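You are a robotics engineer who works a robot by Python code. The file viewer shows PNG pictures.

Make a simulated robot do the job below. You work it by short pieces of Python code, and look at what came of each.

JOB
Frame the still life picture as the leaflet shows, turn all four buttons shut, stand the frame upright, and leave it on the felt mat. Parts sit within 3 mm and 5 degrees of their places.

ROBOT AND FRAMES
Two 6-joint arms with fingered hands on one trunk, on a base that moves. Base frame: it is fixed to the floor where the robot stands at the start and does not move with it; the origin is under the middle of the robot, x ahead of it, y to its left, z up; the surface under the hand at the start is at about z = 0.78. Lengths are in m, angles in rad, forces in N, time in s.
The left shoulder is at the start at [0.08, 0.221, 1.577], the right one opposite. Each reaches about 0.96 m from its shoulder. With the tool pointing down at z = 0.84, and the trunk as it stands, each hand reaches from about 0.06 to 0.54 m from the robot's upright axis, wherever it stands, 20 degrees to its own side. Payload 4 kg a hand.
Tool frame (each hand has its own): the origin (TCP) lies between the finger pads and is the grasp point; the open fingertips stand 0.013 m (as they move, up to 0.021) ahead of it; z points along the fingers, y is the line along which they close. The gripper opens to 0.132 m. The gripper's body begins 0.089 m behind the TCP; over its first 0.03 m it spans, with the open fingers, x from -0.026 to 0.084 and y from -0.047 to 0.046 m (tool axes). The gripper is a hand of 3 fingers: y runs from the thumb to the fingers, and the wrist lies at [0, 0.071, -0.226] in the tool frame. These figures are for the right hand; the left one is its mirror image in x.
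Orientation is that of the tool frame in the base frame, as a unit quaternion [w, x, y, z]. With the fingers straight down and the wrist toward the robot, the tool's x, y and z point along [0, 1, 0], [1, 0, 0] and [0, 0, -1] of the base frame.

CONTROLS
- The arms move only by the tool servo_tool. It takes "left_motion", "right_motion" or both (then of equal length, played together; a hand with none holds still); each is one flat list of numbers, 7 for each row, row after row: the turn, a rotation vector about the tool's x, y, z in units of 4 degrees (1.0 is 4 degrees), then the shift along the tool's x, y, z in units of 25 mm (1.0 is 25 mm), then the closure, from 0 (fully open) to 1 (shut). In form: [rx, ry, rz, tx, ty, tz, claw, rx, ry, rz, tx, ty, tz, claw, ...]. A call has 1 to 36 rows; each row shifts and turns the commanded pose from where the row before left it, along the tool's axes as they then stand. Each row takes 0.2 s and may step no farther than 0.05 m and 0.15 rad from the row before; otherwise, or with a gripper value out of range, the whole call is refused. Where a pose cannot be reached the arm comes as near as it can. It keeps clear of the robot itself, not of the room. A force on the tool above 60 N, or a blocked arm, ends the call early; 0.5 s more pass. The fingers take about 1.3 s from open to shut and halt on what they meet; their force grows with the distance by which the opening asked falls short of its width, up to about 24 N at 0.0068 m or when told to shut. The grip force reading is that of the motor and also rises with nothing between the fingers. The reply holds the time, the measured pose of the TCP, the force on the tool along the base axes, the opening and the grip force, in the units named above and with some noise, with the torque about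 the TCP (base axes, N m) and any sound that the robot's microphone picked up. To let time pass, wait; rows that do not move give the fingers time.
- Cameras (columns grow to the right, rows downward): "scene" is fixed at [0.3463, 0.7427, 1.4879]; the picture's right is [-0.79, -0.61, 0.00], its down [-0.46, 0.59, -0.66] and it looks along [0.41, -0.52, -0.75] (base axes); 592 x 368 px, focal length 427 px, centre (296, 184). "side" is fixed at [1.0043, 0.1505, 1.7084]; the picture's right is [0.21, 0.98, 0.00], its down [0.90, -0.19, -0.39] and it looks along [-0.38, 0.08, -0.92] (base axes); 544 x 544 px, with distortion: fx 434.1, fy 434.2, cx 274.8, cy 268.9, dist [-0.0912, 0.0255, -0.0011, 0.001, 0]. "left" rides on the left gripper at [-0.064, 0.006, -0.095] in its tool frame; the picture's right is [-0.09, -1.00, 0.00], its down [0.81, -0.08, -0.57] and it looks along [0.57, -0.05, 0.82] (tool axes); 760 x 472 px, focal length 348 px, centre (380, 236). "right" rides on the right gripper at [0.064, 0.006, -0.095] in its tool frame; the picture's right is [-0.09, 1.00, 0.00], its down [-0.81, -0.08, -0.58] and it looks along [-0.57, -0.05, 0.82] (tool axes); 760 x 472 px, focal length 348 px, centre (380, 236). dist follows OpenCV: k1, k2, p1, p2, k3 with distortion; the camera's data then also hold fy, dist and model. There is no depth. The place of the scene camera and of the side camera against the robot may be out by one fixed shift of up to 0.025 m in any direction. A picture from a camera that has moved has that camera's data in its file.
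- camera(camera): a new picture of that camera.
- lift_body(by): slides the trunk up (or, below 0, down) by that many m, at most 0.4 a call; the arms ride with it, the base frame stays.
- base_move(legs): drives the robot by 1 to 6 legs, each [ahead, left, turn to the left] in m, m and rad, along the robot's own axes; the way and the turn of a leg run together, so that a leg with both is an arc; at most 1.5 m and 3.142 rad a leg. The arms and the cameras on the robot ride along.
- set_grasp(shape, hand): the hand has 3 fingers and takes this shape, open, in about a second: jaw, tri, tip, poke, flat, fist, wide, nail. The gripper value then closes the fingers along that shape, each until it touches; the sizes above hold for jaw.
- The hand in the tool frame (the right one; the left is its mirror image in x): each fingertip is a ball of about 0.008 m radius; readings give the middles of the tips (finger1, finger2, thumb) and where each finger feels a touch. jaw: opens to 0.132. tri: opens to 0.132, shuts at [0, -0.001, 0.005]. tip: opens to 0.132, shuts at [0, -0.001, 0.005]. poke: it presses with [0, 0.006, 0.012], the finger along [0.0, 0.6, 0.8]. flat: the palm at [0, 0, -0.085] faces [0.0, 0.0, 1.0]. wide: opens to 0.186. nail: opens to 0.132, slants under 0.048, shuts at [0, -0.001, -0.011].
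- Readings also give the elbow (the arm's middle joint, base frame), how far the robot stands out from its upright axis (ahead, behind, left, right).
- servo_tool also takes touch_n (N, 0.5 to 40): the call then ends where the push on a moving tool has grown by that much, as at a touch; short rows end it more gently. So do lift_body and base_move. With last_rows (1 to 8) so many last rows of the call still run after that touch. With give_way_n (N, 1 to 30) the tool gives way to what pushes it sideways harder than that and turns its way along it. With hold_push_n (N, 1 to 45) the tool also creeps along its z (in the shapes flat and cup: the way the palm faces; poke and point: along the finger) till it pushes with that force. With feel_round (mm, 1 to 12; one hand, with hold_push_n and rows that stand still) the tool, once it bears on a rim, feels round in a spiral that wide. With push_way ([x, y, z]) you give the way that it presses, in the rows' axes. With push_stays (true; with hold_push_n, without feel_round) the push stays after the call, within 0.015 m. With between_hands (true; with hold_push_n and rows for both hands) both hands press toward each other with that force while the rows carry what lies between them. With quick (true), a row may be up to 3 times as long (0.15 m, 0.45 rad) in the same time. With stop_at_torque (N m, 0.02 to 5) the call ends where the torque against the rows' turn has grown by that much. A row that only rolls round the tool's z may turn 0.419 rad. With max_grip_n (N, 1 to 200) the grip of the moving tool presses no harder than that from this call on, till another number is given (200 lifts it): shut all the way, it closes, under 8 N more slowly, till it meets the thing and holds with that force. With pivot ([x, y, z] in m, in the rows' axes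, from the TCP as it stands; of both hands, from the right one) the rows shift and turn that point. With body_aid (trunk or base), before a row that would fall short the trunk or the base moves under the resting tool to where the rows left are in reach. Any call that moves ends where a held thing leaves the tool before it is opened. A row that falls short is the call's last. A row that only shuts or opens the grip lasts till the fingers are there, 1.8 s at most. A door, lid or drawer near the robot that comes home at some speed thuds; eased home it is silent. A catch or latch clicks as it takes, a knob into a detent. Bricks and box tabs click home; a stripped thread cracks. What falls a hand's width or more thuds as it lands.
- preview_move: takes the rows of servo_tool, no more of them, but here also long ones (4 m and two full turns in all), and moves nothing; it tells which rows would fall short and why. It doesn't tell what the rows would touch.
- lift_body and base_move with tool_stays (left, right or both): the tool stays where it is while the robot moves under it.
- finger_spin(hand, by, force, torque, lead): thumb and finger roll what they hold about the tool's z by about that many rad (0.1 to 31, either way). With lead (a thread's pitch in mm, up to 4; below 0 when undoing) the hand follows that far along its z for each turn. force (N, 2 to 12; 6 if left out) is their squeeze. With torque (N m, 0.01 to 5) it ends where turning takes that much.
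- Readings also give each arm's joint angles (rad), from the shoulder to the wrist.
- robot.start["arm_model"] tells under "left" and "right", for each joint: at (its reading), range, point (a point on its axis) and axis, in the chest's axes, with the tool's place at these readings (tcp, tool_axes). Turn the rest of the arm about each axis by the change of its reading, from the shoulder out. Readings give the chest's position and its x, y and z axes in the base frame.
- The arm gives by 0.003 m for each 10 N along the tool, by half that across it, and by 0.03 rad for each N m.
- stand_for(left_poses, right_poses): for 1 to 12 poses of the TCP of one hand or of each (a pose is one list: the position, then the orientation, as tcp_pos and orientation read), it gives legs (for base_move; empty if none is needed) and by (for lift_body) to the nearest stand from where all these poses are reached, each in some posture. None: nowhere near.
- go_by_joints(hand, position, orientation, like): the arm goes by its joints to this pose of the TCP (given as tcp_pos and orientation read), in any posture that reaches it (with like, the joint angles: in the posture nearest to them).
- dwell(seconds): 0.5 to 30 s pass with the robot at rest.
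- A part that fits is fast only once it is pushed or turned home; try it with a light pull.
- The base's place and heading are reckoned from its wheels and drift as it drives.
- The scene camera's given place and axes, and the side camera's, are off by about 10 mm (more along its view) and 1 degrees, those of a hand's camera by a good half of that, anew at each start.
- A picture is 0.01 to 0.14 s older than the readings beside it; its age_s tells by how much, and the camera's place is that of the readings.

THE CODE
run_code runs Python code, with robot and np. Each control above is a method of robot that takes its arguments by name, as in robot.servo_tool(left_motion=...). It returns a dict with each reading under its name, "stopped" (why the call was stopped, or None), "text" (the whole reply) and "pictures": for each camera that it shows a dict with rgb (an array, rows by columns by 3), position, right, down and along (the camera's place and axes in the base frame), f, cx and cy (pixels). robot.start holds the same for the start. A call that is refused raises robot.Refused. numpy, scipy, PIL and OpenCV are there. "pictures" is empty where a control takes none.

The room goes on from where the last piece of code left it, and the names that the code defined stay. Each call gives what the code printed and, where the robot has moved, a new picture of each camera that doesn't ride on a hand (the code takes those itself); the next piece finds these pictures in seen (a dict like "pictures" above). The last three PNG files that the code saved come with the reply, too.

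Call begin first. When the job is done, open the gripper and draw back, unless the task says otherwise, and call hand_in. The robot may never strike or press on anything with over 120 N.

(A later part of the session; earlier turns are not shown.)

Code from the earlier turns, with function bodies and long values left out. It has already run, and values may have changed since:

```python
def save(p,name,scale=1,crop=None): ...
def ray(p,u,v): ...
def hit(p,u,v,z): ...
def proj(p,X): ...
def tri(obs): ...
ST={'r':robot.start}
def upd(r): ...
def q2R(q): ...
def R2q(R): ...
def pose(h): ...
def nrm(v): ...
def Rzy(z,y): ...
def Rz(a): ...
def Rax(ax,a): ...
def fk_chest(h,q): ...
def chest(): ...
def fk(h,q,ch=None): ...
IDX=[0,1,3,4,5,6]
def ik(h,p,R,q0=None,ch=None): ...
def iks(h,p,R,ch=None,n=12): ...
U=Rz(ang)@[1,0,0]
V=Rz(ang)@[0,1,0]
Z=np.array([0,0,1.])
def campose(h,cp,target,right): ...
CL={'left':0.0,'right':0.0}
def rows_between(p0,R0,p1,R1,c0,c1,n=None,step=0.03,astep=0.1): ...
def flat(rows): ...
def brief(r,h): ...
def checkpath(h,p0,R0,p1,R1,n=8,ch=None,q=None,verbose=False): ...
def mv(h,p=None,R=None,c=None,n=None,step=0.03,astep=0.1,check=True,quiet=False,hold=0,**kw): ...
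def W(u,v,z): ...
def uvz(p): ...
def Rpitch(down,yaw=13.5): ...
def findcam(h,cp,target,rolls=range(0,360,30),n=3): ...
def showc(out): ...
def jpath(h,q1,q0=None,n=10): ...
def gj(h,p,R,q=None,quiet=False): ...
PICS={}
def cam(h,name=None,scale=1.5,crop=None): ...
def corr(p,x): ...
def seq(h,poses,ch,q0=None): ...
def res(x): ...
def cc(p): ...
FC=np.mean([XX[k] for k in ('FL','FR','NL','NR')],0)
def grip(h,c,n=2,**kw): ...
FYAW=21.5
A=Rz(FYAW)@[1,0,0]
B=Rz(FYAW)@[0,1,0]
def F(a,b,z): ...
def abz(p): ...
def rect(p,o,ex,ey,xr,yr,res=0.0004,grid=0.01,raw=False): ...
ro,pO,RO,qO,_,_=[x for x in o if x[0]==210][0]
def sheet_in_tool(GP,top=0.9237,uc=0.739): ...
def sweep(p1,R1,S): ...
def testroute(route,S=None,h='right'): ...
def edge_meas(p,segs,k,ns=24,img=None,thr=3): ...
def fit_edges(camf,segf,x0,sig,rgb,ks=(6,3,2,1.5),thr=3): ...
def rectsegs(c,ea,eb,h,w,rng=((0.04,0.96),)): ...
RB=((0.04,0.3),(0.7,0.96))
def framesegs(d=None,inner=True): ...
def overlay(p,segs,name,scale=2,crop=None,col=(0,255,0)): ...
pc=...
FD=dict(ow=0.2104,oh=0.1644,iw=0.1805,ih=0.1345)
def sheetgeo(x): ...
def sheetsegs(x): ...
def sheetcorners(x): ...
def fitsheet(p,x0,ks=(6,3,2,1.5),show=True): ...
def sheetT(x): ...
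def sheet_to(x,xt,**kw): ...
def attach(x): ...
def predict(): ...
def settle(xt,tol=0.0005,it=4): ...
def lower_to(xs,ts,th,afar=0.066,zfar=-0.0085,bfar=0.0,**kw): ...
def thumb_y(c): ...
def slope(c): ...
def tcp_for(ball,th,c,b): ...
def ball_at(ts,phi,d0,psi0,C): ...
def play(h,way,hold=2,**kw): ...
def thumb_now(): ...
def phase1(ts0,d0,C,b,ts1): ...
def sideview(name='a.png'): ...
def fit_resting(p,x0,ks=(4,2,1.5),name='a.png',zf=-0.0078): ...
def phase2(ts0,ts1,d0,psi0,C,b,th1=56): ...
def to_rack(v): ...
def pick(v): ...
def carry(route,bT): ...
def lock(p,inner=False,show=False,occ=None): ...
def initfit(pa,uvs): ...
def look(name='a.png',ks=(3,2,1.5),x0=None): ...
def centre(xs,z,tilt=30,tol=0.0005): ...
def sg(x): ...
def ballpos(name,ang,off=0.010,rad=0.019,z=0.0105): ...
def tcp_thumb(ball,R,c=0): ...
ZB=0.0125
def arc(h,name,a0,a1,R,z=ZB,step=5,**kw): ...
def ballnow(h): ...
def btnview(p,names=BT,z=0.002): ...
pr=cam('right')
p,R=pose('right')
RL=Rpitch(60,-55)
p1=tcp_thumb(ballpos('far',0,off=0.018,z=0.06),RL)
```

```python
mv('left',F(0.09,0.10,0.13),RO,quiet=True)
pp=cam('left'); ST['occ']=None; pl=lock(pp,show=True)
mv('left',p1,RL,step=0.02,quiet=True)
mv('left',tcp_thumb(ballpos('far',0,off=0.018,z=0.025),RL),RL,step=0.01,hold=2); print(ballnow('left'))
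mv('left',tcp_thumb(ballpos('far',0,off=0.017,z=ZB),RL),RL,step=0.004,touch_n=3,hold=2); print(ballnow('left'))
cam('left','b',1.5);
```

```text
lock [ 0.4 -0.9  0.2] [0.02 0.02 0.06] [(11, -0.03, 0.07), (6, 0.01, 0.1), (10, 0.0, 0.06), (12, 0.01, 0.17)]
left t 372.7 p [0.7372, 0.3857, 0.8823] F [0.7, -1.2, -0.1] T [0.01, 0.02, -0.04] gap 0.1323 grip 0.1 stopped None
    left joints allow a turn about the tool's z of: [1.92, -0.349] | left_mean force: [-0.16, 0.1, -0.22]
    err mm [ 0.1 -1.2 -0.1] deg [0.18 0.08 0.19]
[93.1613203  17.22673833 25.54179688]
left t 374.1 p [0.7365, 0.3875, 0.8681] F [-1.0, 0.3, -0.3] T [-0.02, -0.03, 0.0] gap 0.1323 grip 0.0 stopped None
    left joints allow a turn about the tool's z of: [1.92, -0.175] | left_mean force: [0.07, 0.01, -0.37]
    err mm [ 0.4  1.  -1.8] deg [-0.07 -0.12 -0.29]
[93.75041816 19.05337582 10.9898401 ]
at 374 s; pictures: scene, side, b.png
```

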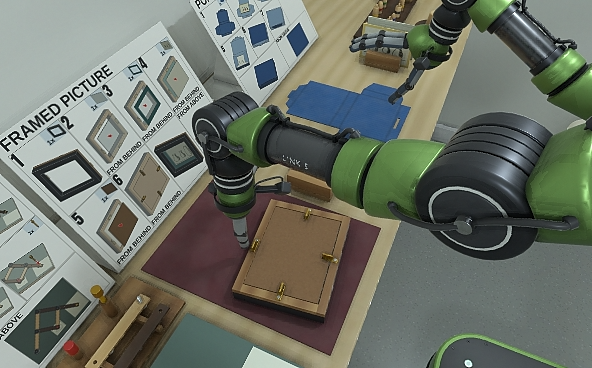

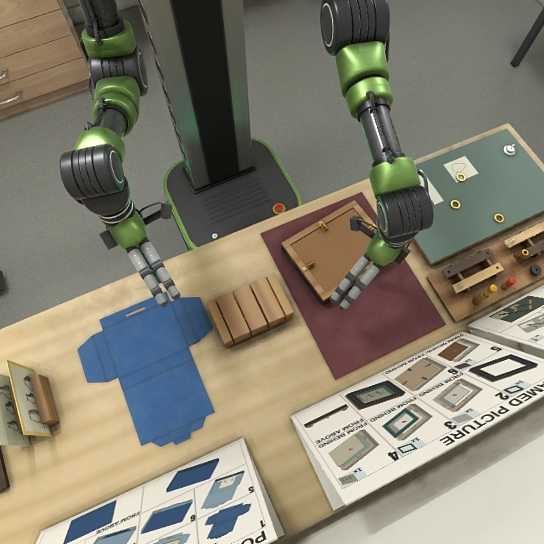

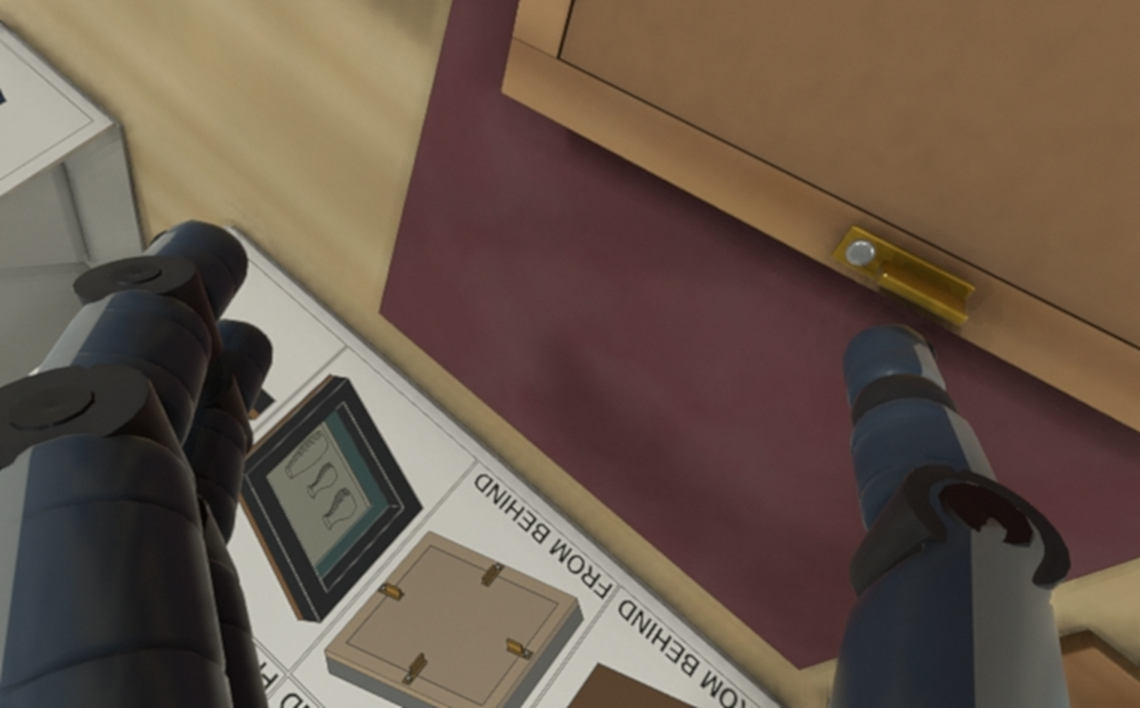

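```python
way=[(tcp_thumb(ballpos('far',0,off=o,z=ZB),RL),RL,0) for o in (0.014,0.012,0.010)]+[(tcp_thumb(ballpos('far',a,z=ZB),RL),RL,0) for a in range(5,85,5)]
r=play('left',way,hold=3,touch_n=6); print(ballnow('left'))
pr=cam('left','b',1.5); save(btnview(cc(pr),['far']),'a.png',2)
```

```text
left t 379.0 p [0.7077, 0.368, 0.8688] F [-0.7, -0.1, 0.5] T [0.04, -0.01, -0.01] gap 0.1323 grip 0.1 stopped None
    left joints allow a turn about the tool's z of: [1.92, -1.047] | left_mean force: [-0.15, 0.44, 0.35] | left_touch: [-, -, [-0.0032, -0.0686, 0.0083]]
    err abz mm [ 0.7 -1.  -1.1]
[58.10868282 12.60809767 10.50179544]
at 379 s; pictures: scene, side, b.png, a.png
```

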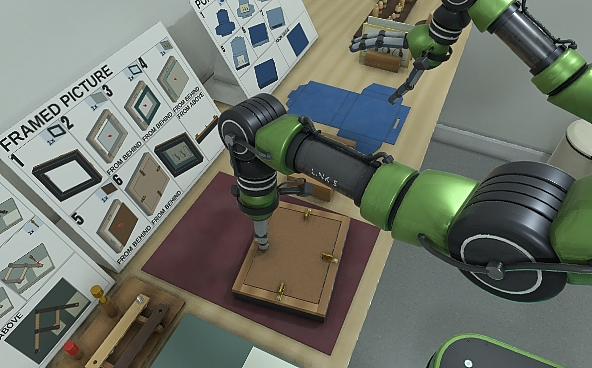

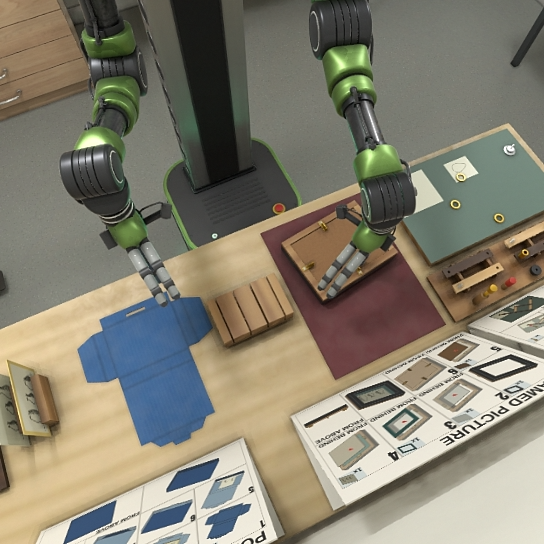

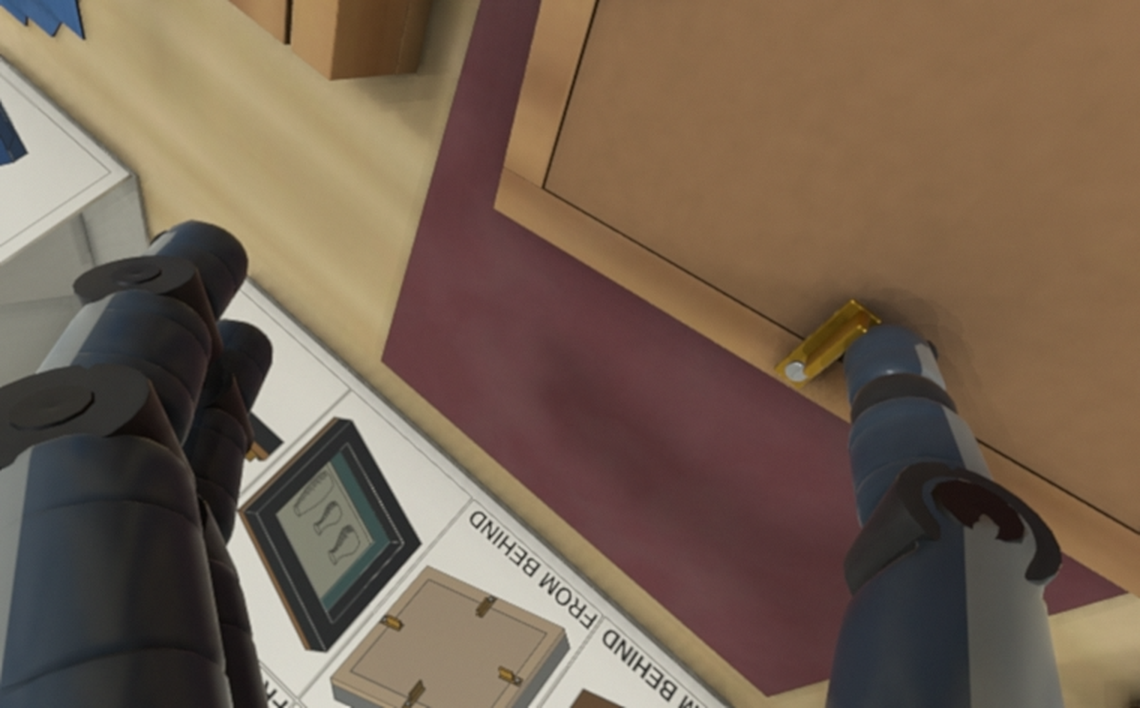

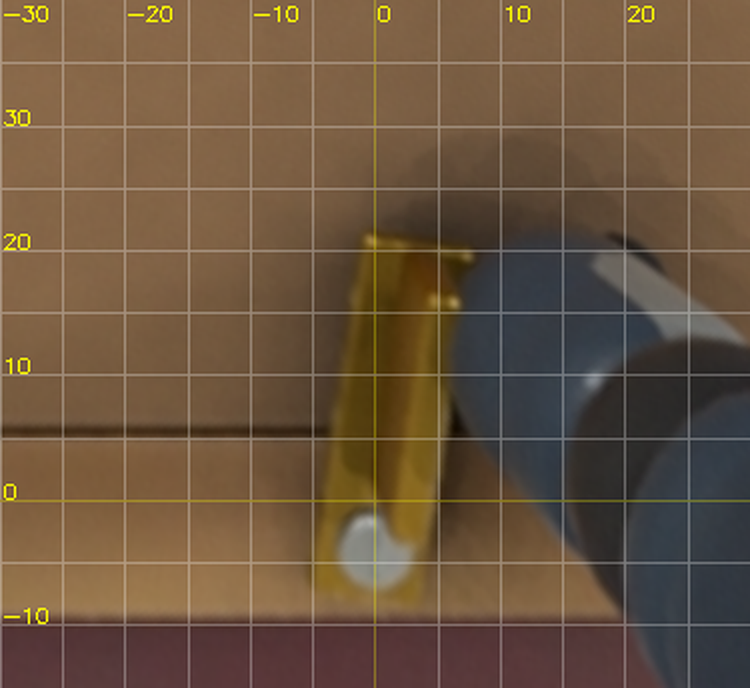

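```python
p,R=pose('left'); mv('left',p-0.0025*B-0.0005*A,R,n=4,hold=3,check=False); print(ballnow('left'))
pr=cam('left'); save(btnview(cc(pr),['far']),'a.png',2)
```

```text
left t 380.5 p [0.7065, 0.3658, 0.8693] F [0.2, 0.0, -0.3] T [-0.04, 0.01, 0.01] gap 0.1315 grip 0.0 stopped None
    left joints allow a turn about the tool's z of: [1.92, -0.873] | left_mean force: [-0.12, 0.75, -0.16] | left_touch: [-, -, [-0.0025, -0.0689, 0.0084]]
    err mm [-1.7  0.3  0.5] deg [0. 0. 0.]
[56.15706261 10.27388126 11.98693316]
at 381 s; pictures: scene, side, a.png
```

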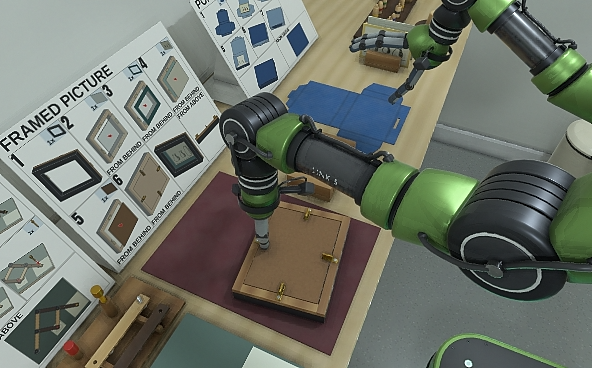

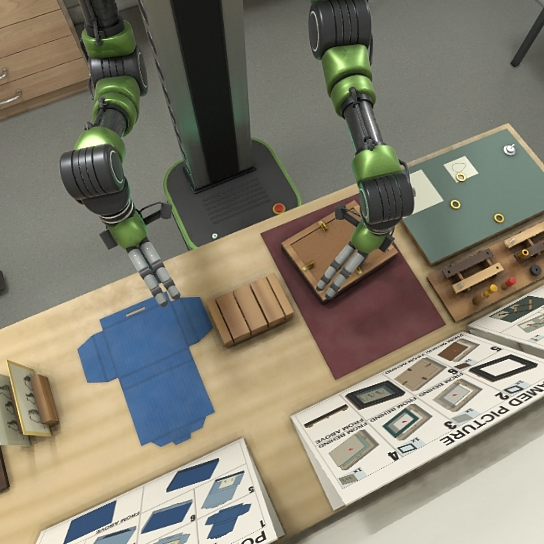

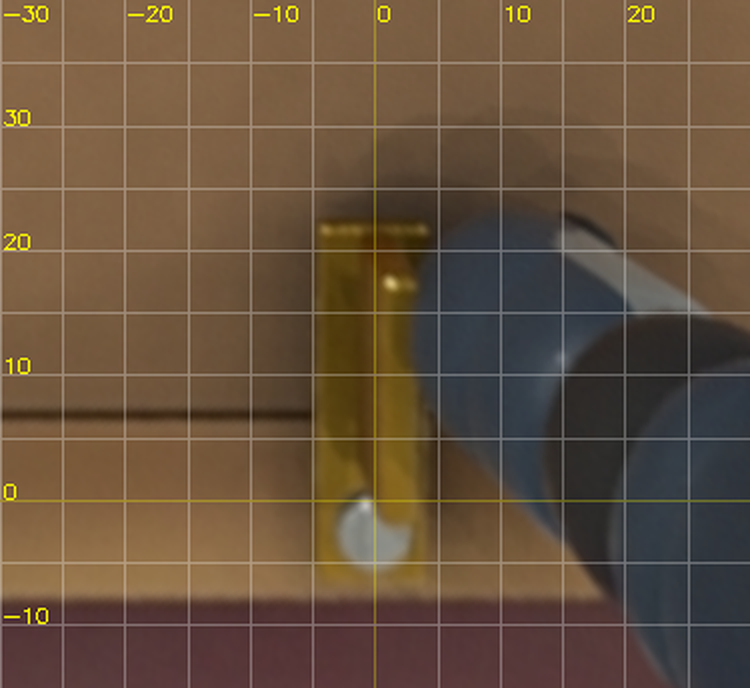

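```python
p,R=pose('left'); mv('left',p+0.005*B,R,n=2,quiet=True,check=False); mv('left',p+0.005*B+0.05*Z,R,step=0.01,quiet=True)
upd(robot.set_grasp(shape='wide',hand='left'))
mv('left',F(0.09,0.10,0.14),RO,quiet=True)
p,R=campose('left',FC+0.2*Z,FC,-B)
mv('left',p,R,hold=3)
pp=cam('left','b',2); ST['occ']=None; pl=lock(pp,show=True); save(btnview(pl),'a.png',1)
```

```text
left t 391.8 p [0.6244, 0.3886, 0.9004] F [0.3, 0.3, 0.0] T [0.0, -0.01, 0.01] gap 0.1851 grip 0.0 stopped None
    left joints allow a turn about the tool's z of: [5.061, -0.873] | left_mean force: [-0.16, -0.1, 0.04]
    err mm [ 0.5 -2.1 -1.1] deg [0.14 0.19 0.1 ]
lock [ 0.7 -0.6  0.4] [-0.17  0.02 -0.05] [(12, 0.0, 0.03), (12, 0.07, 0.1), (12, -0.01, 0.04), (12, 0.02, 0.07)]
at 392 s; pictures: scene, side, b.png, a.png
```

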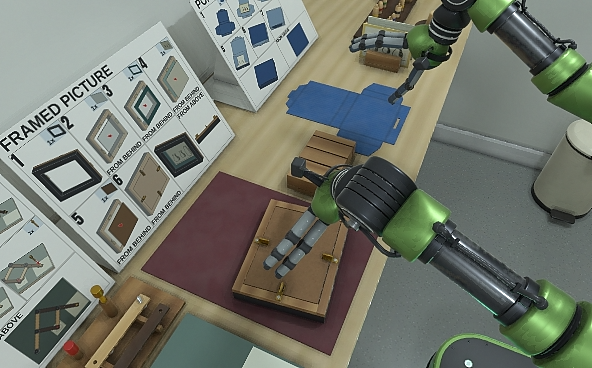

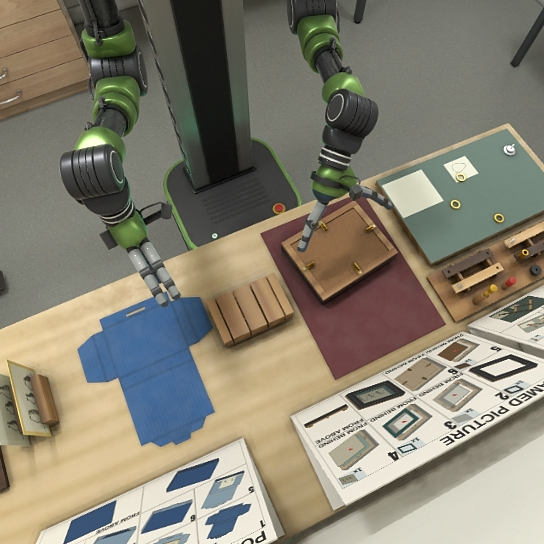

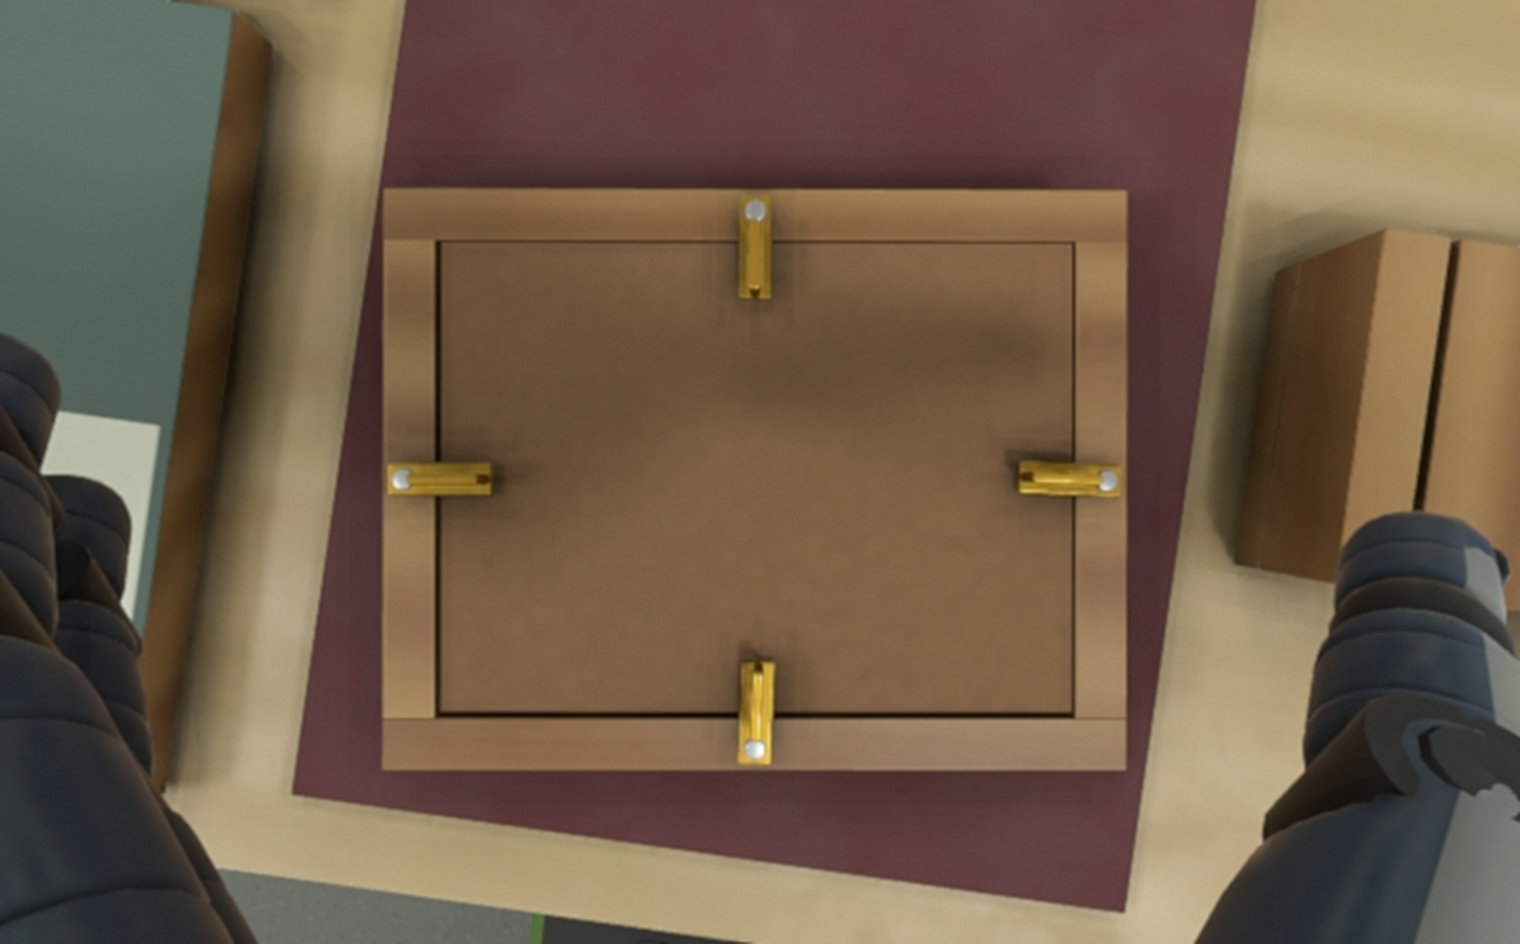

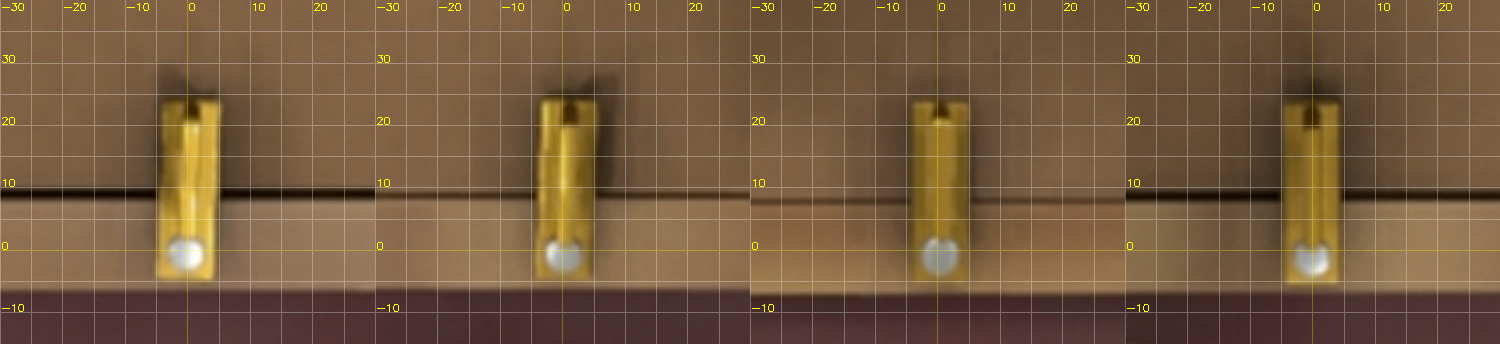

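```python
p1_=cc(PICS['fr1'])
for u in (150,350,550): print('edge',uvz(hit(p1_,u,450.7,0.779)).round(4))
print('edge2',uvz(hit(pl,110,434,0.779)).round(4),uvz(hit(pl,370,470,0.779)).round(4))
def hold_pose(th,piv,yaw,b,off=0,depth=0.011):
    # piv: middle of the bottom front edge (pivot); th: frame tilt
    a=Rz(yaw)@[1,0,0]; bb=Rz(yaw)@[0,1,0]; Rf=Rax(bb,th)
    c=piv+Rf@(-(FD['oh']-depth)*a+b*bb+0.017*Z); R=Rpitch(th+off,yaw)
    return c-R@[0,0,0.0045],R
piv=F(0.0822-0.092,0,-0.034)
c0,C0=chest()
for h in ('left','right'):
  for dz in (0,0.06,0.12):
    poses=[(hold_pose(0,piv,FYAW,0.027)[0]-0.04*A,Rpitch(0,FYAW))]+[hold_pose(t,piv,FYAW,0.027) for t in (0,20,45,70,90)]
    poses.append((poses[-1][0]+0.05*Z,poses[-1][1]))
    for ws,mj,qs in seq(h,poses,(c0+dz*Z,C0)):
        if ws<0.03: print(h,dz,round(ws,4),round(mj,2)); print(qs[:,IDX].round(2))
```

```text
edge [0.5408 0.4071 0.779 ]
edge [0.5404 0.2661 0.779 ]
edge [0.54   0.1243 0.779 ]
edge2 [0.5402 0.3906 0.779 ] [0.5405 0.2146 0.779 ]
left 0.12 0.0136 0.44
[[-1.14  0.08  0.46 -1.38 -0.84  2.42]
 [-0.97  0.17  0.31 -1.58 -0.75  2.49]
 [-0.79 -0.2   1.32 -0.55 -0.86  1.22]
 [-0.5  -0.09  1.59 -0.05 -1.43  0.64]
 [-0.31  0.28  1.31  0.15 -1.91  0.46]
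 [-0.21  0.9   0.21  0.22 -1.78  0.31]
 [-0.21  1.05  0.03  0.22 -1.8   0.31]]
right 0.06 0.0186 0.36
[[-1.23 -0.04  0.92 -1.19 -0.83  1.93]
 [-1.1   0.02  0.85 -1.24 -0.73  1.9 ]
 [-0.96 -0.11  1.44 -0.45 -1.    1.02]
 [-0.74  0.07  1.59 -0.05 -1.59  0.61]
 [-0.57  0.47  1.2   0.16 -1.98  0.48]
 [-0.48  1.01  0.21  0.24 -1.81  0.34]
 [-0.48  1.08  0.21  0.24 -1.93  0.37]]
at 392 s; pictures: none, as the robot has not moved
```

```python
piv=F(0.0822-0.099,0,-0.034)
def trace(h,poses,dzs,q):
    for (p,R),dz in zip(poses,dzs):
        q,e=ik(h,p,R,q,(c0+dz*Z,C0)); _,_,pts=fk(h,q,(c0+dz*Z,C0))
        print('  ',uvz(p).round(3),q[IDX].round(2),round(e,4),'elbow',uvz(pts[3]).round(2),'wrist',uvz(pts[5]).round(2))
for h in ('left','right'):
  for dz in (-0.08,0,0.06):
    print(h,dz)
    poses=[(hold_pose(0,piv,FYAW,0.027)[0]-0.035*A,Rpitch(0,FYAW))]+[hold_pose(t,piv,FYAW,0.027) for t in (0,20,45,60,75,90)]
    trace(h,poses,[dz]*7,np.array([-0.9,0,0,1.2,-0.8,-0.9,1.5]))
```

```text
left -0.08
   [0.483 0.229 0.799] [-1.15 -0.4   1.71 -0.91 -1.18  1.58] 0.0 elbow [0.12 0.49 0.99] wrist [0.26 0.2  0.87]
   [0.518 0.234 0.799] [-1.   -0.36  1.69 -0.9  -1.08  1.47] 0.0 elbow [0.12 0.47 0.99] wrist [0.29 0.2  0.87]
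   [0.533 0.236 0.852] [-0.81 -0.35  2.05 -0.42 -1.39  0.94] 0.0 elbow [0.11 0.46 0.99] wrist [0.35 0.21 1.  ]
   [0.576 0.242 0.906] [-0.51 -0.05  2.13 -0.06 -2.01  0.62] 0.0026 elbow [0.19 0.38 0.98] wrist [0.46 0.23 1.11]
   [0.611 0.247 0.928] [-0.4   0.04  2.05  0.08 -2.01  0.57] 0.0528 elbow [0.22 0.37 0.98] wrist [0.51 0.25 1.12]
   [0.65  0.252 0.939] [-0.3   0.17  1.87  0.22 -2.01  0.58] 0.0973 elbow [0.27 0.36 0.99] wrist [0.58 0.27 1.11]
   [0.691 0.258 0.94 ] [-0.23  0.41  1.5   0.38 -2.01  0.64] 0.131 elbow [0.35 0.35 1.02] wrist [0.68 0.28 1.1 ]
left 0
   [0.483 0.229 0.799] [-1.15 -0.29  1.38 -1.   -1.05  1.79] 0.0 elbow [0.14 0.46 1.06] wrist [0.26 0.2  0.87]
   [0.518 0.234 0.799] [-1.   -0.26  1.36 -1.02 -0.94  1.7 ] 0.0 elbow [0.14 0.44 1.06] wrist [0.29 0.2  0.87]
   [0.533 0.236 0.852] [-0.81 -0.33  1.8  -0.45 -1.18  1.04] 0.0 elbow [0.11 0.45 1.07] wrist [0.35 0.21 1.  ]
   [0.576 0.242 0.906] [-0.51 -0.1   1.95 -0.05 -1.78  0.63] 0.0 elbow [0.17 0.39 1.06] wrist [0.47 0.23 1.12]
   [0.611 0.247 0.928] [-0.39  0.08  1.84  0.09 -2.01  0.55] 0.0164 elbow [0.23 0.36 1.06] wrist [0.55 0.24 1.15]
   [0.65  0.252 0.939] [-0.3   0.23  1.64  0.2  -2.01  0.54] 0.0595 elbow [0.29 0.35 1.08] wrist [0.61 0.26 1.14]
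   [0.691 0.258 0.94 ] [-0.21  1.14  0.03  0.23 -1.98  0.35] 0.0374 elbow [0.52 0.32 1.31] wrist [0.81 0.26 1.14]
left 0.06
   [0.483 0.229 0.799] [-1.15 -0.17  1.05 -1.12 -0.95  2.01] 0.0 elbow [0.16 0.41 1.12] wrist [0.26 0.2  0.87]
   [0.518 0.234 0.799] [-1.   -0.14  1.02 -1.17 -0.85  1.94] 0.0 elbow [0.16 0.4  1.12] wrist [0.29 0.2  0.87]
   [0.533 0.236 0.852] [-0.81 -0.28  1.59 -0.49 -1.03  1.13] 0.0 elbow [0.12 0.44 1.12] wrist [0.35 0.21 1.  ]
   [0.576 0.242 0.906] [-0.51 -0.12  1.79 -0.05 -1.61  0.64] 0.0 elbow [0.17 0.39 1.12] wrist [0.47 0.23 1.12]
   [0.611 0.247 0.928] [-0.38  0.1   1.68  0.09 -1.93  0.53] 0.0 elbow [0.24 0.36 1.12] wrist [0.56 0.24 1.16]
   [0.65  0.252 0.939] [-0.29  0.3   1.42  0.19 -2.01  0.49] 0.0276 elbow [0.31 0.35 1.15] wrist [0.64 0.25 1.16]
   [0.691 0.258 0.94 ] [-0.22  0.89  0.4   0.24 -2.01  0.37] 0.0206 elbow [0.48 0.33 1.29] wrist [0.79 0.26 1.15]
right -0.08
   [0.483 0.229 0.799] [-1.23 -0.27  1.62 -0.89 -1.08  1.44] 0.0 elbow [ 0.16 -0.11  0.98] wrist [0.26 0.2  0.87]
   [0.518 0.234 0.799] [-1.12 -0.22  1.58 -0.87 -1.    1.35] 0.0 elbow [ 0.16 -0.09  0.98] wrist [0.29 0.2  0.87]
   [0.533 0.236 0.852] [-0.98 -0.18  1.92 -0.39 -1.39  0.85] 0.0 elbow [ 0.16 -0.08  0.98] wrist [0.35 0.21 1.  ]
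   [0.576 0.242 0.906] [-0.75  0.13  1.94 -0.06 -2.    0.6 ] 0.0 elbow [0.24 0.01 0.99] wrist [0.47 0.23 1.12]
   [0.611 0.247 0.928] [-0.65  0.24  1.82  0.08 -2.01  0.57] 0.0457 elbow [0.27 0.03 1.  ] wrist [0.53 0.22 1.12]
   [0.65  0.252 0.939] [-0.57  0.42  1.54  0.22 -2.01  0.59] 0.0842 elbow [0.33 0.05 1.03] wrist [0.61 0.23 1.12]
   [0.691 0.258 0.94 ] [-0.49  1.28  0.03  0.25 -2.01  0.39] 0.0172 elbow [0.5  0.13 1.28] wrist [0.78 0.28 1.16]
right 0
   [0.483 0.229 0.799] [-1.23 -0.17  1.28 -1.02 -0.93  1.68] 0.0 elbow [ 0.17 -0.08  1.06] wrist [0.26 0.2  0.87]
   [0.518 0.234 0.799] [-1.12 -0.12  1.23 -1.02 -0.85  1.61] 0.0 elbow [ 0.17 -0.06  1.06] wrist [0.29 0.2  0.87]
   [0.533 0.236 0.852] [-0.98 -0.17  1.67 -0.42 -1.17  0.95] 0.0 elbow [ 0.16 -0.07  1.06] wrist [0.35 0.21 1.  ]
   [0.576 0.242 0.906] [-0.75  0.07  1.77 -0.05 -1.77  0.61] 0.0 elbow [ 0.22 -0.01  1.06] wrist [0.47 0.23 1.12]
   [0.611 0.247 0.928] [-0.64  0.28  1.6   0.09 -2.01  0.55] 0.0072 elbow [0.29 0.03 1.08] wrist [0.55 0.24 1.15]
   [0.65  0.252 0.939] [-0.56  0.5   1.25  0.2  -2.01  0.53] 0.0415 elbow [0.36 0.06 1.12] wrist [0.64 0.25 1.15]
   [0.691 0.258 0.94 ] [-0.49  1.04  0.31  0.25 -2.01  0.39] 0.0006 elbow [0.48 0.11 1.28] wrist [0.76 0.27 1.17]
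right 0.06
   [0.483 0.229 0.799] [-1.23 -0.04  0.92 -1.18 -0.83  1.94] 0.0 elbow [ 0.18 -0.03  1.12] wrist [0.26 0.2  0.87]
   [0.518 0.234 0.799] [-1.12  0.01  0.86 -1.23 -0.75  1.9 ] 0.0 elbow [ 0.19 -0.01  1.12] wrist [0.29 0.2  0.87]
   [0.533 0.236 0.852] [-0.98 -0.13  1.45 -0.46 -1.01  1.04] 0.0 elbow [ 0.17 -0.06  1.12] wrist [0.35 0.21 1.  ]
   [0.576 0.242 0.906] [-0.75  0.06  1.61 -0.05 -1.6   0.62] 0.0 elbow [ 0.22 -0.01  1.12] wrist [0.47 0.23 1.12]
   [0.611 0.247 0.928] [-0.64  0.28  1.45  0.09 -1.88  0.53] 0.0 elbow [0.29 0.03 1.14] wrist [0.56 0.24 1.16]
   [0.65  0.252 0.939] [-0.55  0.55  1.07  0.19 -2.01  0.47] 0.0033 elbow [0.37 0.07 1.19] wrist [0.66 0.25 1.17]
   [0.691 0.258 0.94 ] [-0.49  1.01  0.21  0.24 -1.82  0.35] 0.0148 elbow [0.47 0.11 1.33] wrist [0.74 0.26 1.17]
at 392 s; pictures: none, as the robot has not moved
```

```python
def stand_pose(u,v,yaw,b,off,th=90,lift=0):
    a=Rz(yaw)@[1,0,0]
    return hold_pose(th,W(u,v,FC[2]-0.034+lift)-0.017*a,yaw,b,off)
for h in ('right','left'):
  for off in (0,-8):
    for yaw in ((13.5,0) if h=='right' else (13.5,28)):
      for dz in (0.08,0.135):
        s_=''
        for u in (0.62,0.64,0.66,0.68,0.70,0.72):
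            p,R=stand_pose(u,0.225,yaw,-0.027 if h=='right' else 0.027,off)
            q,e=ik(h,p,R,np.array([-0.4,0.6,0,0.9,0.2,-1.9,0.4]),(c0+dz*Z,C0))
            s_+=f' {u}:'+(f'e{q[3]:.2f},w{q[5]:.2f}' if e<5e-4 else '    --     ')
        print(h,off,yaw,dz,s_)
```

```text
right 0 13.5 0.08  0.62:    --      0.64:    --      0.66:    --      0.68:e0.42,w-1.93 0.7:    --      0.72:    --     
right 0 13.5 0.135  0.62:e0.69,w-1.95 0.64:e0.47,w-1.86 0.66:    --      0.68:    --      0.7:    --      0.72:    --     
right 0 0 0.08  0.62:    --      0.64:    --      0.66:    --      0.68:e0.63,w-1.95 0.7:e0.21,w-1.76 0.72:    --     
right 0 0 0.135  0.62:e0.81,w-1.92 0.64:e0.65,w-1.87 0.66:e0.38,w-1.75 0.68:    --      0.7:    --      0.72:    --     
right -8 13.5 0.08  0.62:    --      0.64:    --      0.66:    --      0.68:e0.82,w-1.99 0.7:e0.65,w-1.92 0.72:e0.34,w-1.77
right -8 13.5 0.135  0.62:e0.95,w-1.94 0.64:e0.83,w-1.90 0.66:e0.68,w-1.84 0.68:e0.44,w-1.73 0.7:    --      0.72:    --     
right -8 0 0.08  0.62:    --      0.64:    --      0.66:e1.02,w-1.99 0.68:e0.90,w-1.95 0.7:e0.75,w-1.90 0.72:e0.55,w-1.81
right -8 0 0.135  0.62:e1.02,w-1.89 0.64:e0.91,w-1.85 0.66:e0.77,w-1.81 0.68:e0.59,w-1.74 0.7:    --      0.72:    --     
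left 0 13.5 0.08  0.62:    --      0.64:    --      0.66:    --      0.68:    --      0.7:    --      0.72:    --     
left 0 13.5 0.135  0.62:    --      0.64:    --      0.66:e0.65,w-1.98 0.68:e0.32,w-1.83 0.7:    --      0.72:    --     
left 0 28 0.08  0.62:    --      0.64:    --      0.66:    --      0.68:    --      0.7:    --      0.72:e0.49,w-1.95
left 0 28 0.135  0.62:    --      0.64:    --      0.66:e0.77,w-1.98 0.68:e0.57,w-1.89 0.7:    --      0.72:    --     
left -8 13.5 0.08  0.62:    --      0.64:    --      0.66:    --      0.68:    --      0.7:    --      0.72:e0.77,w-2.01
left -8 13.5 0.135  0.62:    --      0.64:    --      0.66:e0.94,w-1.98 0.68:e0.81,w-1.93 0.7:e0.63,w-1.85 0.72:e0.21,w-1.65
left -8 28 0.08  0.62:    --      0.64:    --      0.66:    --      0.68:    --      0.7:    --      0.72:e0.85,w-1.99
left -8 28 0.135  0.62:    --      0.64:e1.11,w-1.98 0.66:e1.00,w-1.95 0.68:e0.88,w-1.91 0.7:e0.73,w-1.85 0.72:e0.50,w-1.75
at 392 s; pictures: none, as the robot has not moved
```

```python
mv('left',F(0.09,0.10,0.14),RO,quiet=True)
upd(robot.set_grasp(shape='jaw',hand='left')); CL['left']=0
RL=Rpitch(56,-55)
b0=F(0.099,-0.010,-0.009)
print(checkpath('left',tcp_thumb(b0+0.05*Z,RL),RL,tcp_thumb(b0,RL),RL,q=np.array([-0.23,0.79,0,0.75,-0.14,-1.64,-0.98])))
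mv('left',tcp_thumb(b0+0.05*Z,RL),RL,step=0.02,quiet=True)
r=mv('left',tcp_thumb(b0,RL),RL,step=0.005,touch_n=3,hold=2); print(ballnow('left'))
assert not r['stopped']
r=mv('left',tcp_thumb(b0-0.058*A,RL),RL,step=0.004,touch_n=9,hold=2); print(ballnow('left'))
cam('left','b',1.5);
```

```text
(np.float64(0.006556132418579229), np.float64(0.1854425930300344), array([-0.24724383,  0.95874092,  0.        ,  0.21105267, -0.09392477,
       -1.21227555, -0.91878756]))
Traceback (most recent call last):
  File "code92", line 8, in <module>
    r=mv('left',tcp_thumb(b0,RL),RL,step=0.005,touch_n=3,hold=2); print(ballnow('left'))
  File "code6", line 15, in mv
    if w>0.004: raise Exception(f'path not feasible {w:.3f} {mx:.2f} {q.round(2)}')
                ^^^^^^^^^^^^^^^^^^^^^^^^^^^^^^^^^^^^^^^^^^^^^^^^^^^^^^^^^^^^^^^^^^^
Exception: path not feasible 0.006 0.11 [-0.25  0.96  0.    0.21 -0.09 -1.21 -0.92]
at 402 s; pictures: scene, side
```

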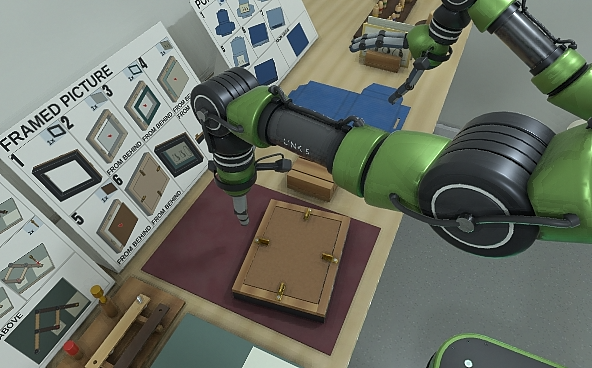

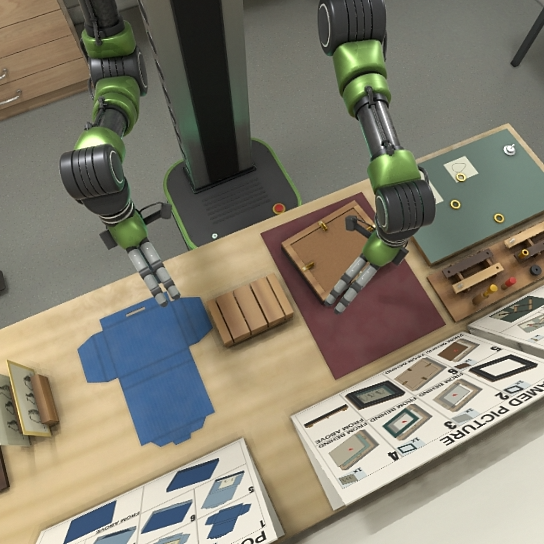

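```python
r=upd(robot.lift_body(by=-0.04,tool_stays='both')); print(r['chest position'],r['stopped'],r['right_joint angles'],r['left_joint angles'])
r=mv('left',tcp_thumb(b0,RL),RL,step=0.005,touch_n=3,hold=2); print(ballnow('left'))
assert not r['stopped']
r=mv('left',tcp_thumb(b0-0.058*A,RL),RL,step=0.004,touch_n=9,hold=2); print(ballnow('left'))
cam('left','b',1.5);
```

```text
[0.0577, 0.1865, 1.3945] None [0.319, 0.115, 0.0, 1.998, 0.087, -1.951, -0.412] [-0.248, 0.77, 0.0, 0.855, -0.091, -1.677, -0.962]
left t 406.4 p [0.752, 0.3657, 0.8541] F [-0.2, 0.2, 0.2] T [-0.01, 0.01, 0.0] gap 0.1304 grip 0.1 stopped None
    left joints allow a turn about the tool's z of: [1.92, -0.175] | left_mean force: [0.0, -0.35, 0.04]
    err mm [0.2 1.  1.4] deg [-0.13  0.09 -0.37]
[99.16931759 -9.035444   -8.03926894]
left t 410.0 p [0.6976, 0.3418, 0.8522] F [1.6, 0.7, 0.3] T [0.06, -0.06, -0.13] gap 0.1311 grip 0.1 stopped None
    left joints allow a turn about the tool's z of: [1.92, -4.014] | left_mean force: [1.65, 0.58, 0.29] | left_touch: [-, -, [-0.0079, -0.0746, -0.005]]
    err mm [-0.3 -1.6 -0.5] deg [ 0.03  0.07 -0.6 ]
[ 41.10172504 -11.52915133  -8.70637073]
at 410 s; pictures: scene, side, b.png
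```

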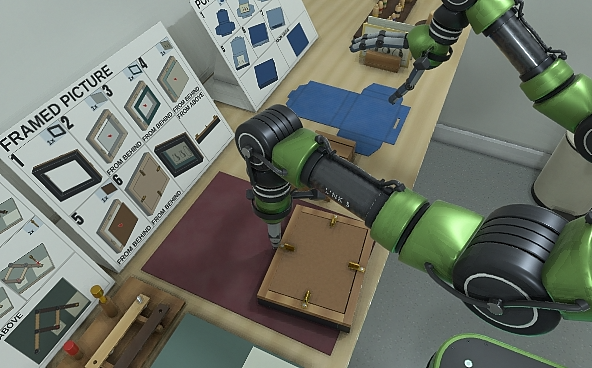

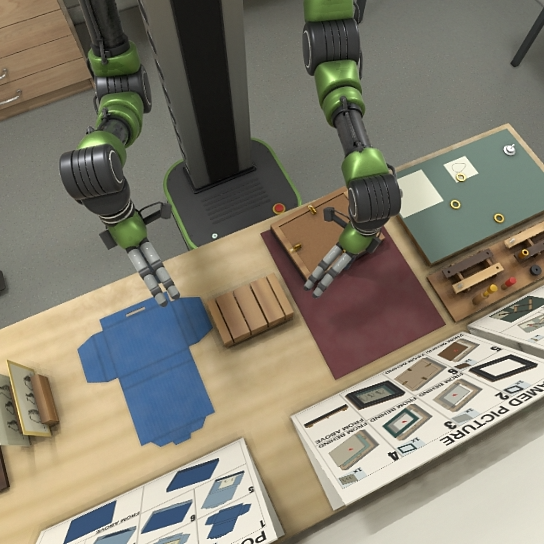

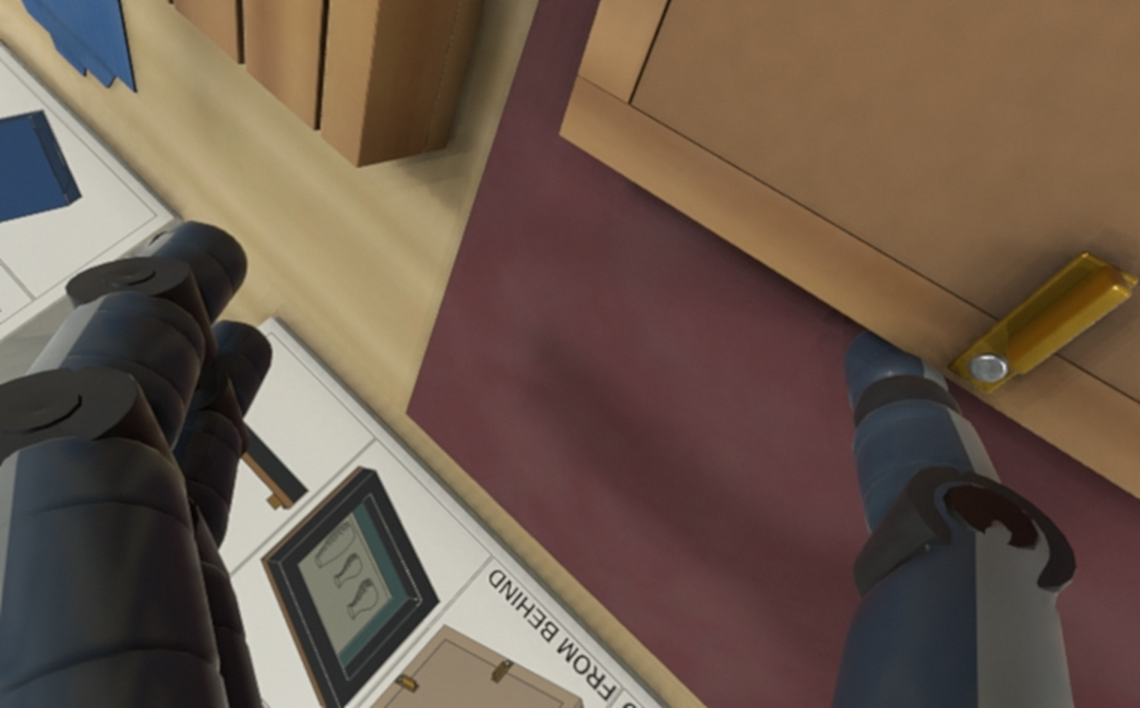

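```python
pb=cc(PICS['b'])
a1=hit(pb,560/1.5,133/1.5,FC[2]); a2=hit(pb,1140/1.5,497/1.5,FC[2])
bdir=nrm(a2-a1); adir=np.cross(bdir,Z); ctr_=a1+bdir*FD['ow']/2-adir*FD['oh']/2
print(uvz(ctr_),np.degrees(np.arctan2(adir[1],adir[0])))
dU=uvz(ctr_)[0]-0.591; print(dU)
p,R=pose('left'); tgt=p-dU*U-0.006*V
print(checkpath('left',p,R,tgt,R))
r=mv('left',tgt,R,step=0.004,touch_n=9,hold=2)
p,R=pose('left'); mv('left',p+0.006*U,R,n=2,quiet=True); cam('left','b',1.5);
```

```text
[0.64739099 0.22668068 0.81627137] 19.138611619854384
0.056390989493838584
(np.float64(1.3874859442015744e-11), np.float64(0.03855627884596169), array([-0.32268937,  0.42206957,  0.        ,  1.28846677, -0.08270338,
       -1.77759761, -0.90963529]))
left t 413.6 p [0.6433, 0.3219, 0.8521] F [1.1, 0.0, 0.0] T [0.03, -0.08, -0.1] gap 0.1308 grip 0.1 stopped None
    left joints allow a turn about the tool's z of: [2.094, -4.014] | left_mean force: [1.97, 0.7, 0.37] | left_touch: [-, -, [-0.0079, -0.0739, -0.0078]]
    err mm [-0.9 -0.9 -0.1] deg [0.08 0.01 0.39]
at 414 s; pictures: scene, side, b.png
```

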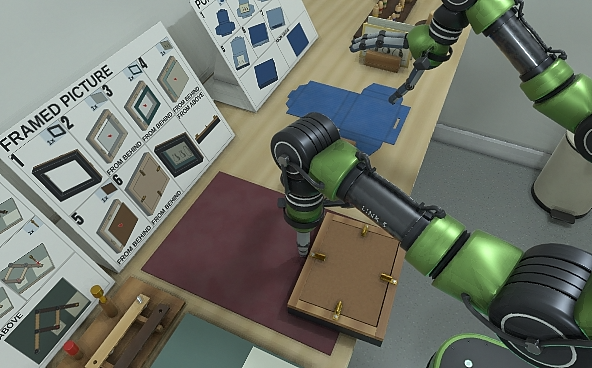

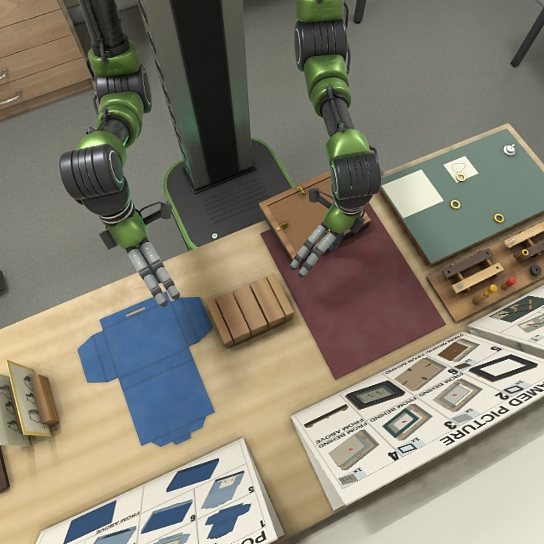

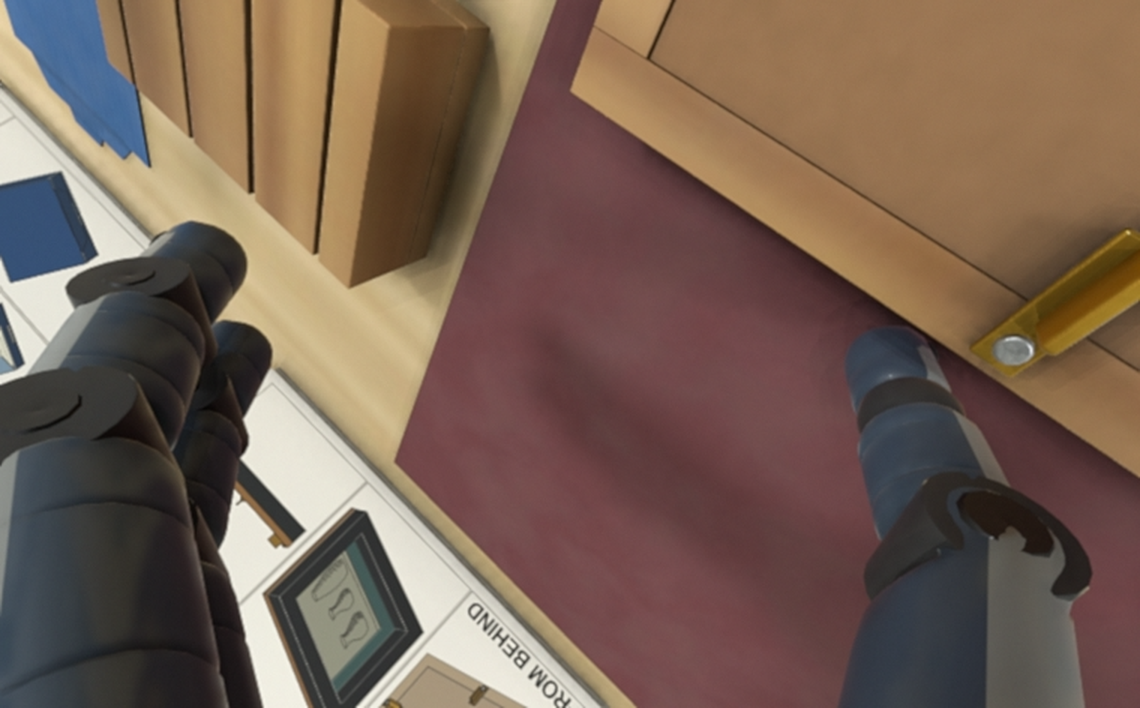

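```python
p,R=pose('left'); mv('left',p+0.045*Z+0.003*U,R,step=0.01,quiet=True)
r=upd(robot.lift_body(by=0.05)); print(r['chest position'])
upd(robot.set_grasp(shape='wide',hand='left'))
tg=W(0.595,0.22,FC[2]); p,R=campose('left',tg+0.24*Z+0.06*U+0.02*V,tg,-V)
print(checkpath('left',*pose('left'),p,R))
mv('left',p,R,hold=3)
pp=cam('left','b',2); pc=cc(pp)
def fsegs(x):
    a=Rz(np.degrees(x[2]))@[1,0,0]; return rectsegs(W(x[0],x[1],FC[2]+x[3]),a,np.cross(Z,a),FD['oh'],FD['ow'],RB)
xf,q=fit_edges(lambda x:pc,fsegs,np.r_[0.590,0.218,np.radians(16),0],np.r_[0.01,0.01,0.05,0.001],pp['rgb'],ks=(10,5,3,1.5))
print(xf[:2],np.degrees(xf[2]),xf[3],q); overlay(pc,fsegs(xf),'b.png',2);
```

```text
[0.0577, 0.186, 1.4416]
(np.float64(0.005054970968909401), np.float64(0.3456186802843002), array([-0.19454769,  0.04494286,  0.        ,  1.87637715,  0.69380839,
       -1.47392289,  1.64970979]))
Traceback (most recent call last):
  File "code95", line 7, in <module>
    mv('left',p,R,hold=3)
    ~~^^^^^^^^^^^^^^^^^^^
  File "code6", line 15, in mv
    if w>0.004: raise Exception(f'path not feasible {w:.3f} {mx:.2f} {q.round(2)}')
                ^^^^^^^^^^^^^^^^^^^^^^^^^^^^^^^^^^^^^^^^^^^^^^^^^^^^^^^^^^^^^^^^^^^
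Exception: path not feasible 0.005 0.35 [-0.19  0.04  0.    1.88  0.69 -1.47  1.65]
at 418 s; pictures: scene, side
```

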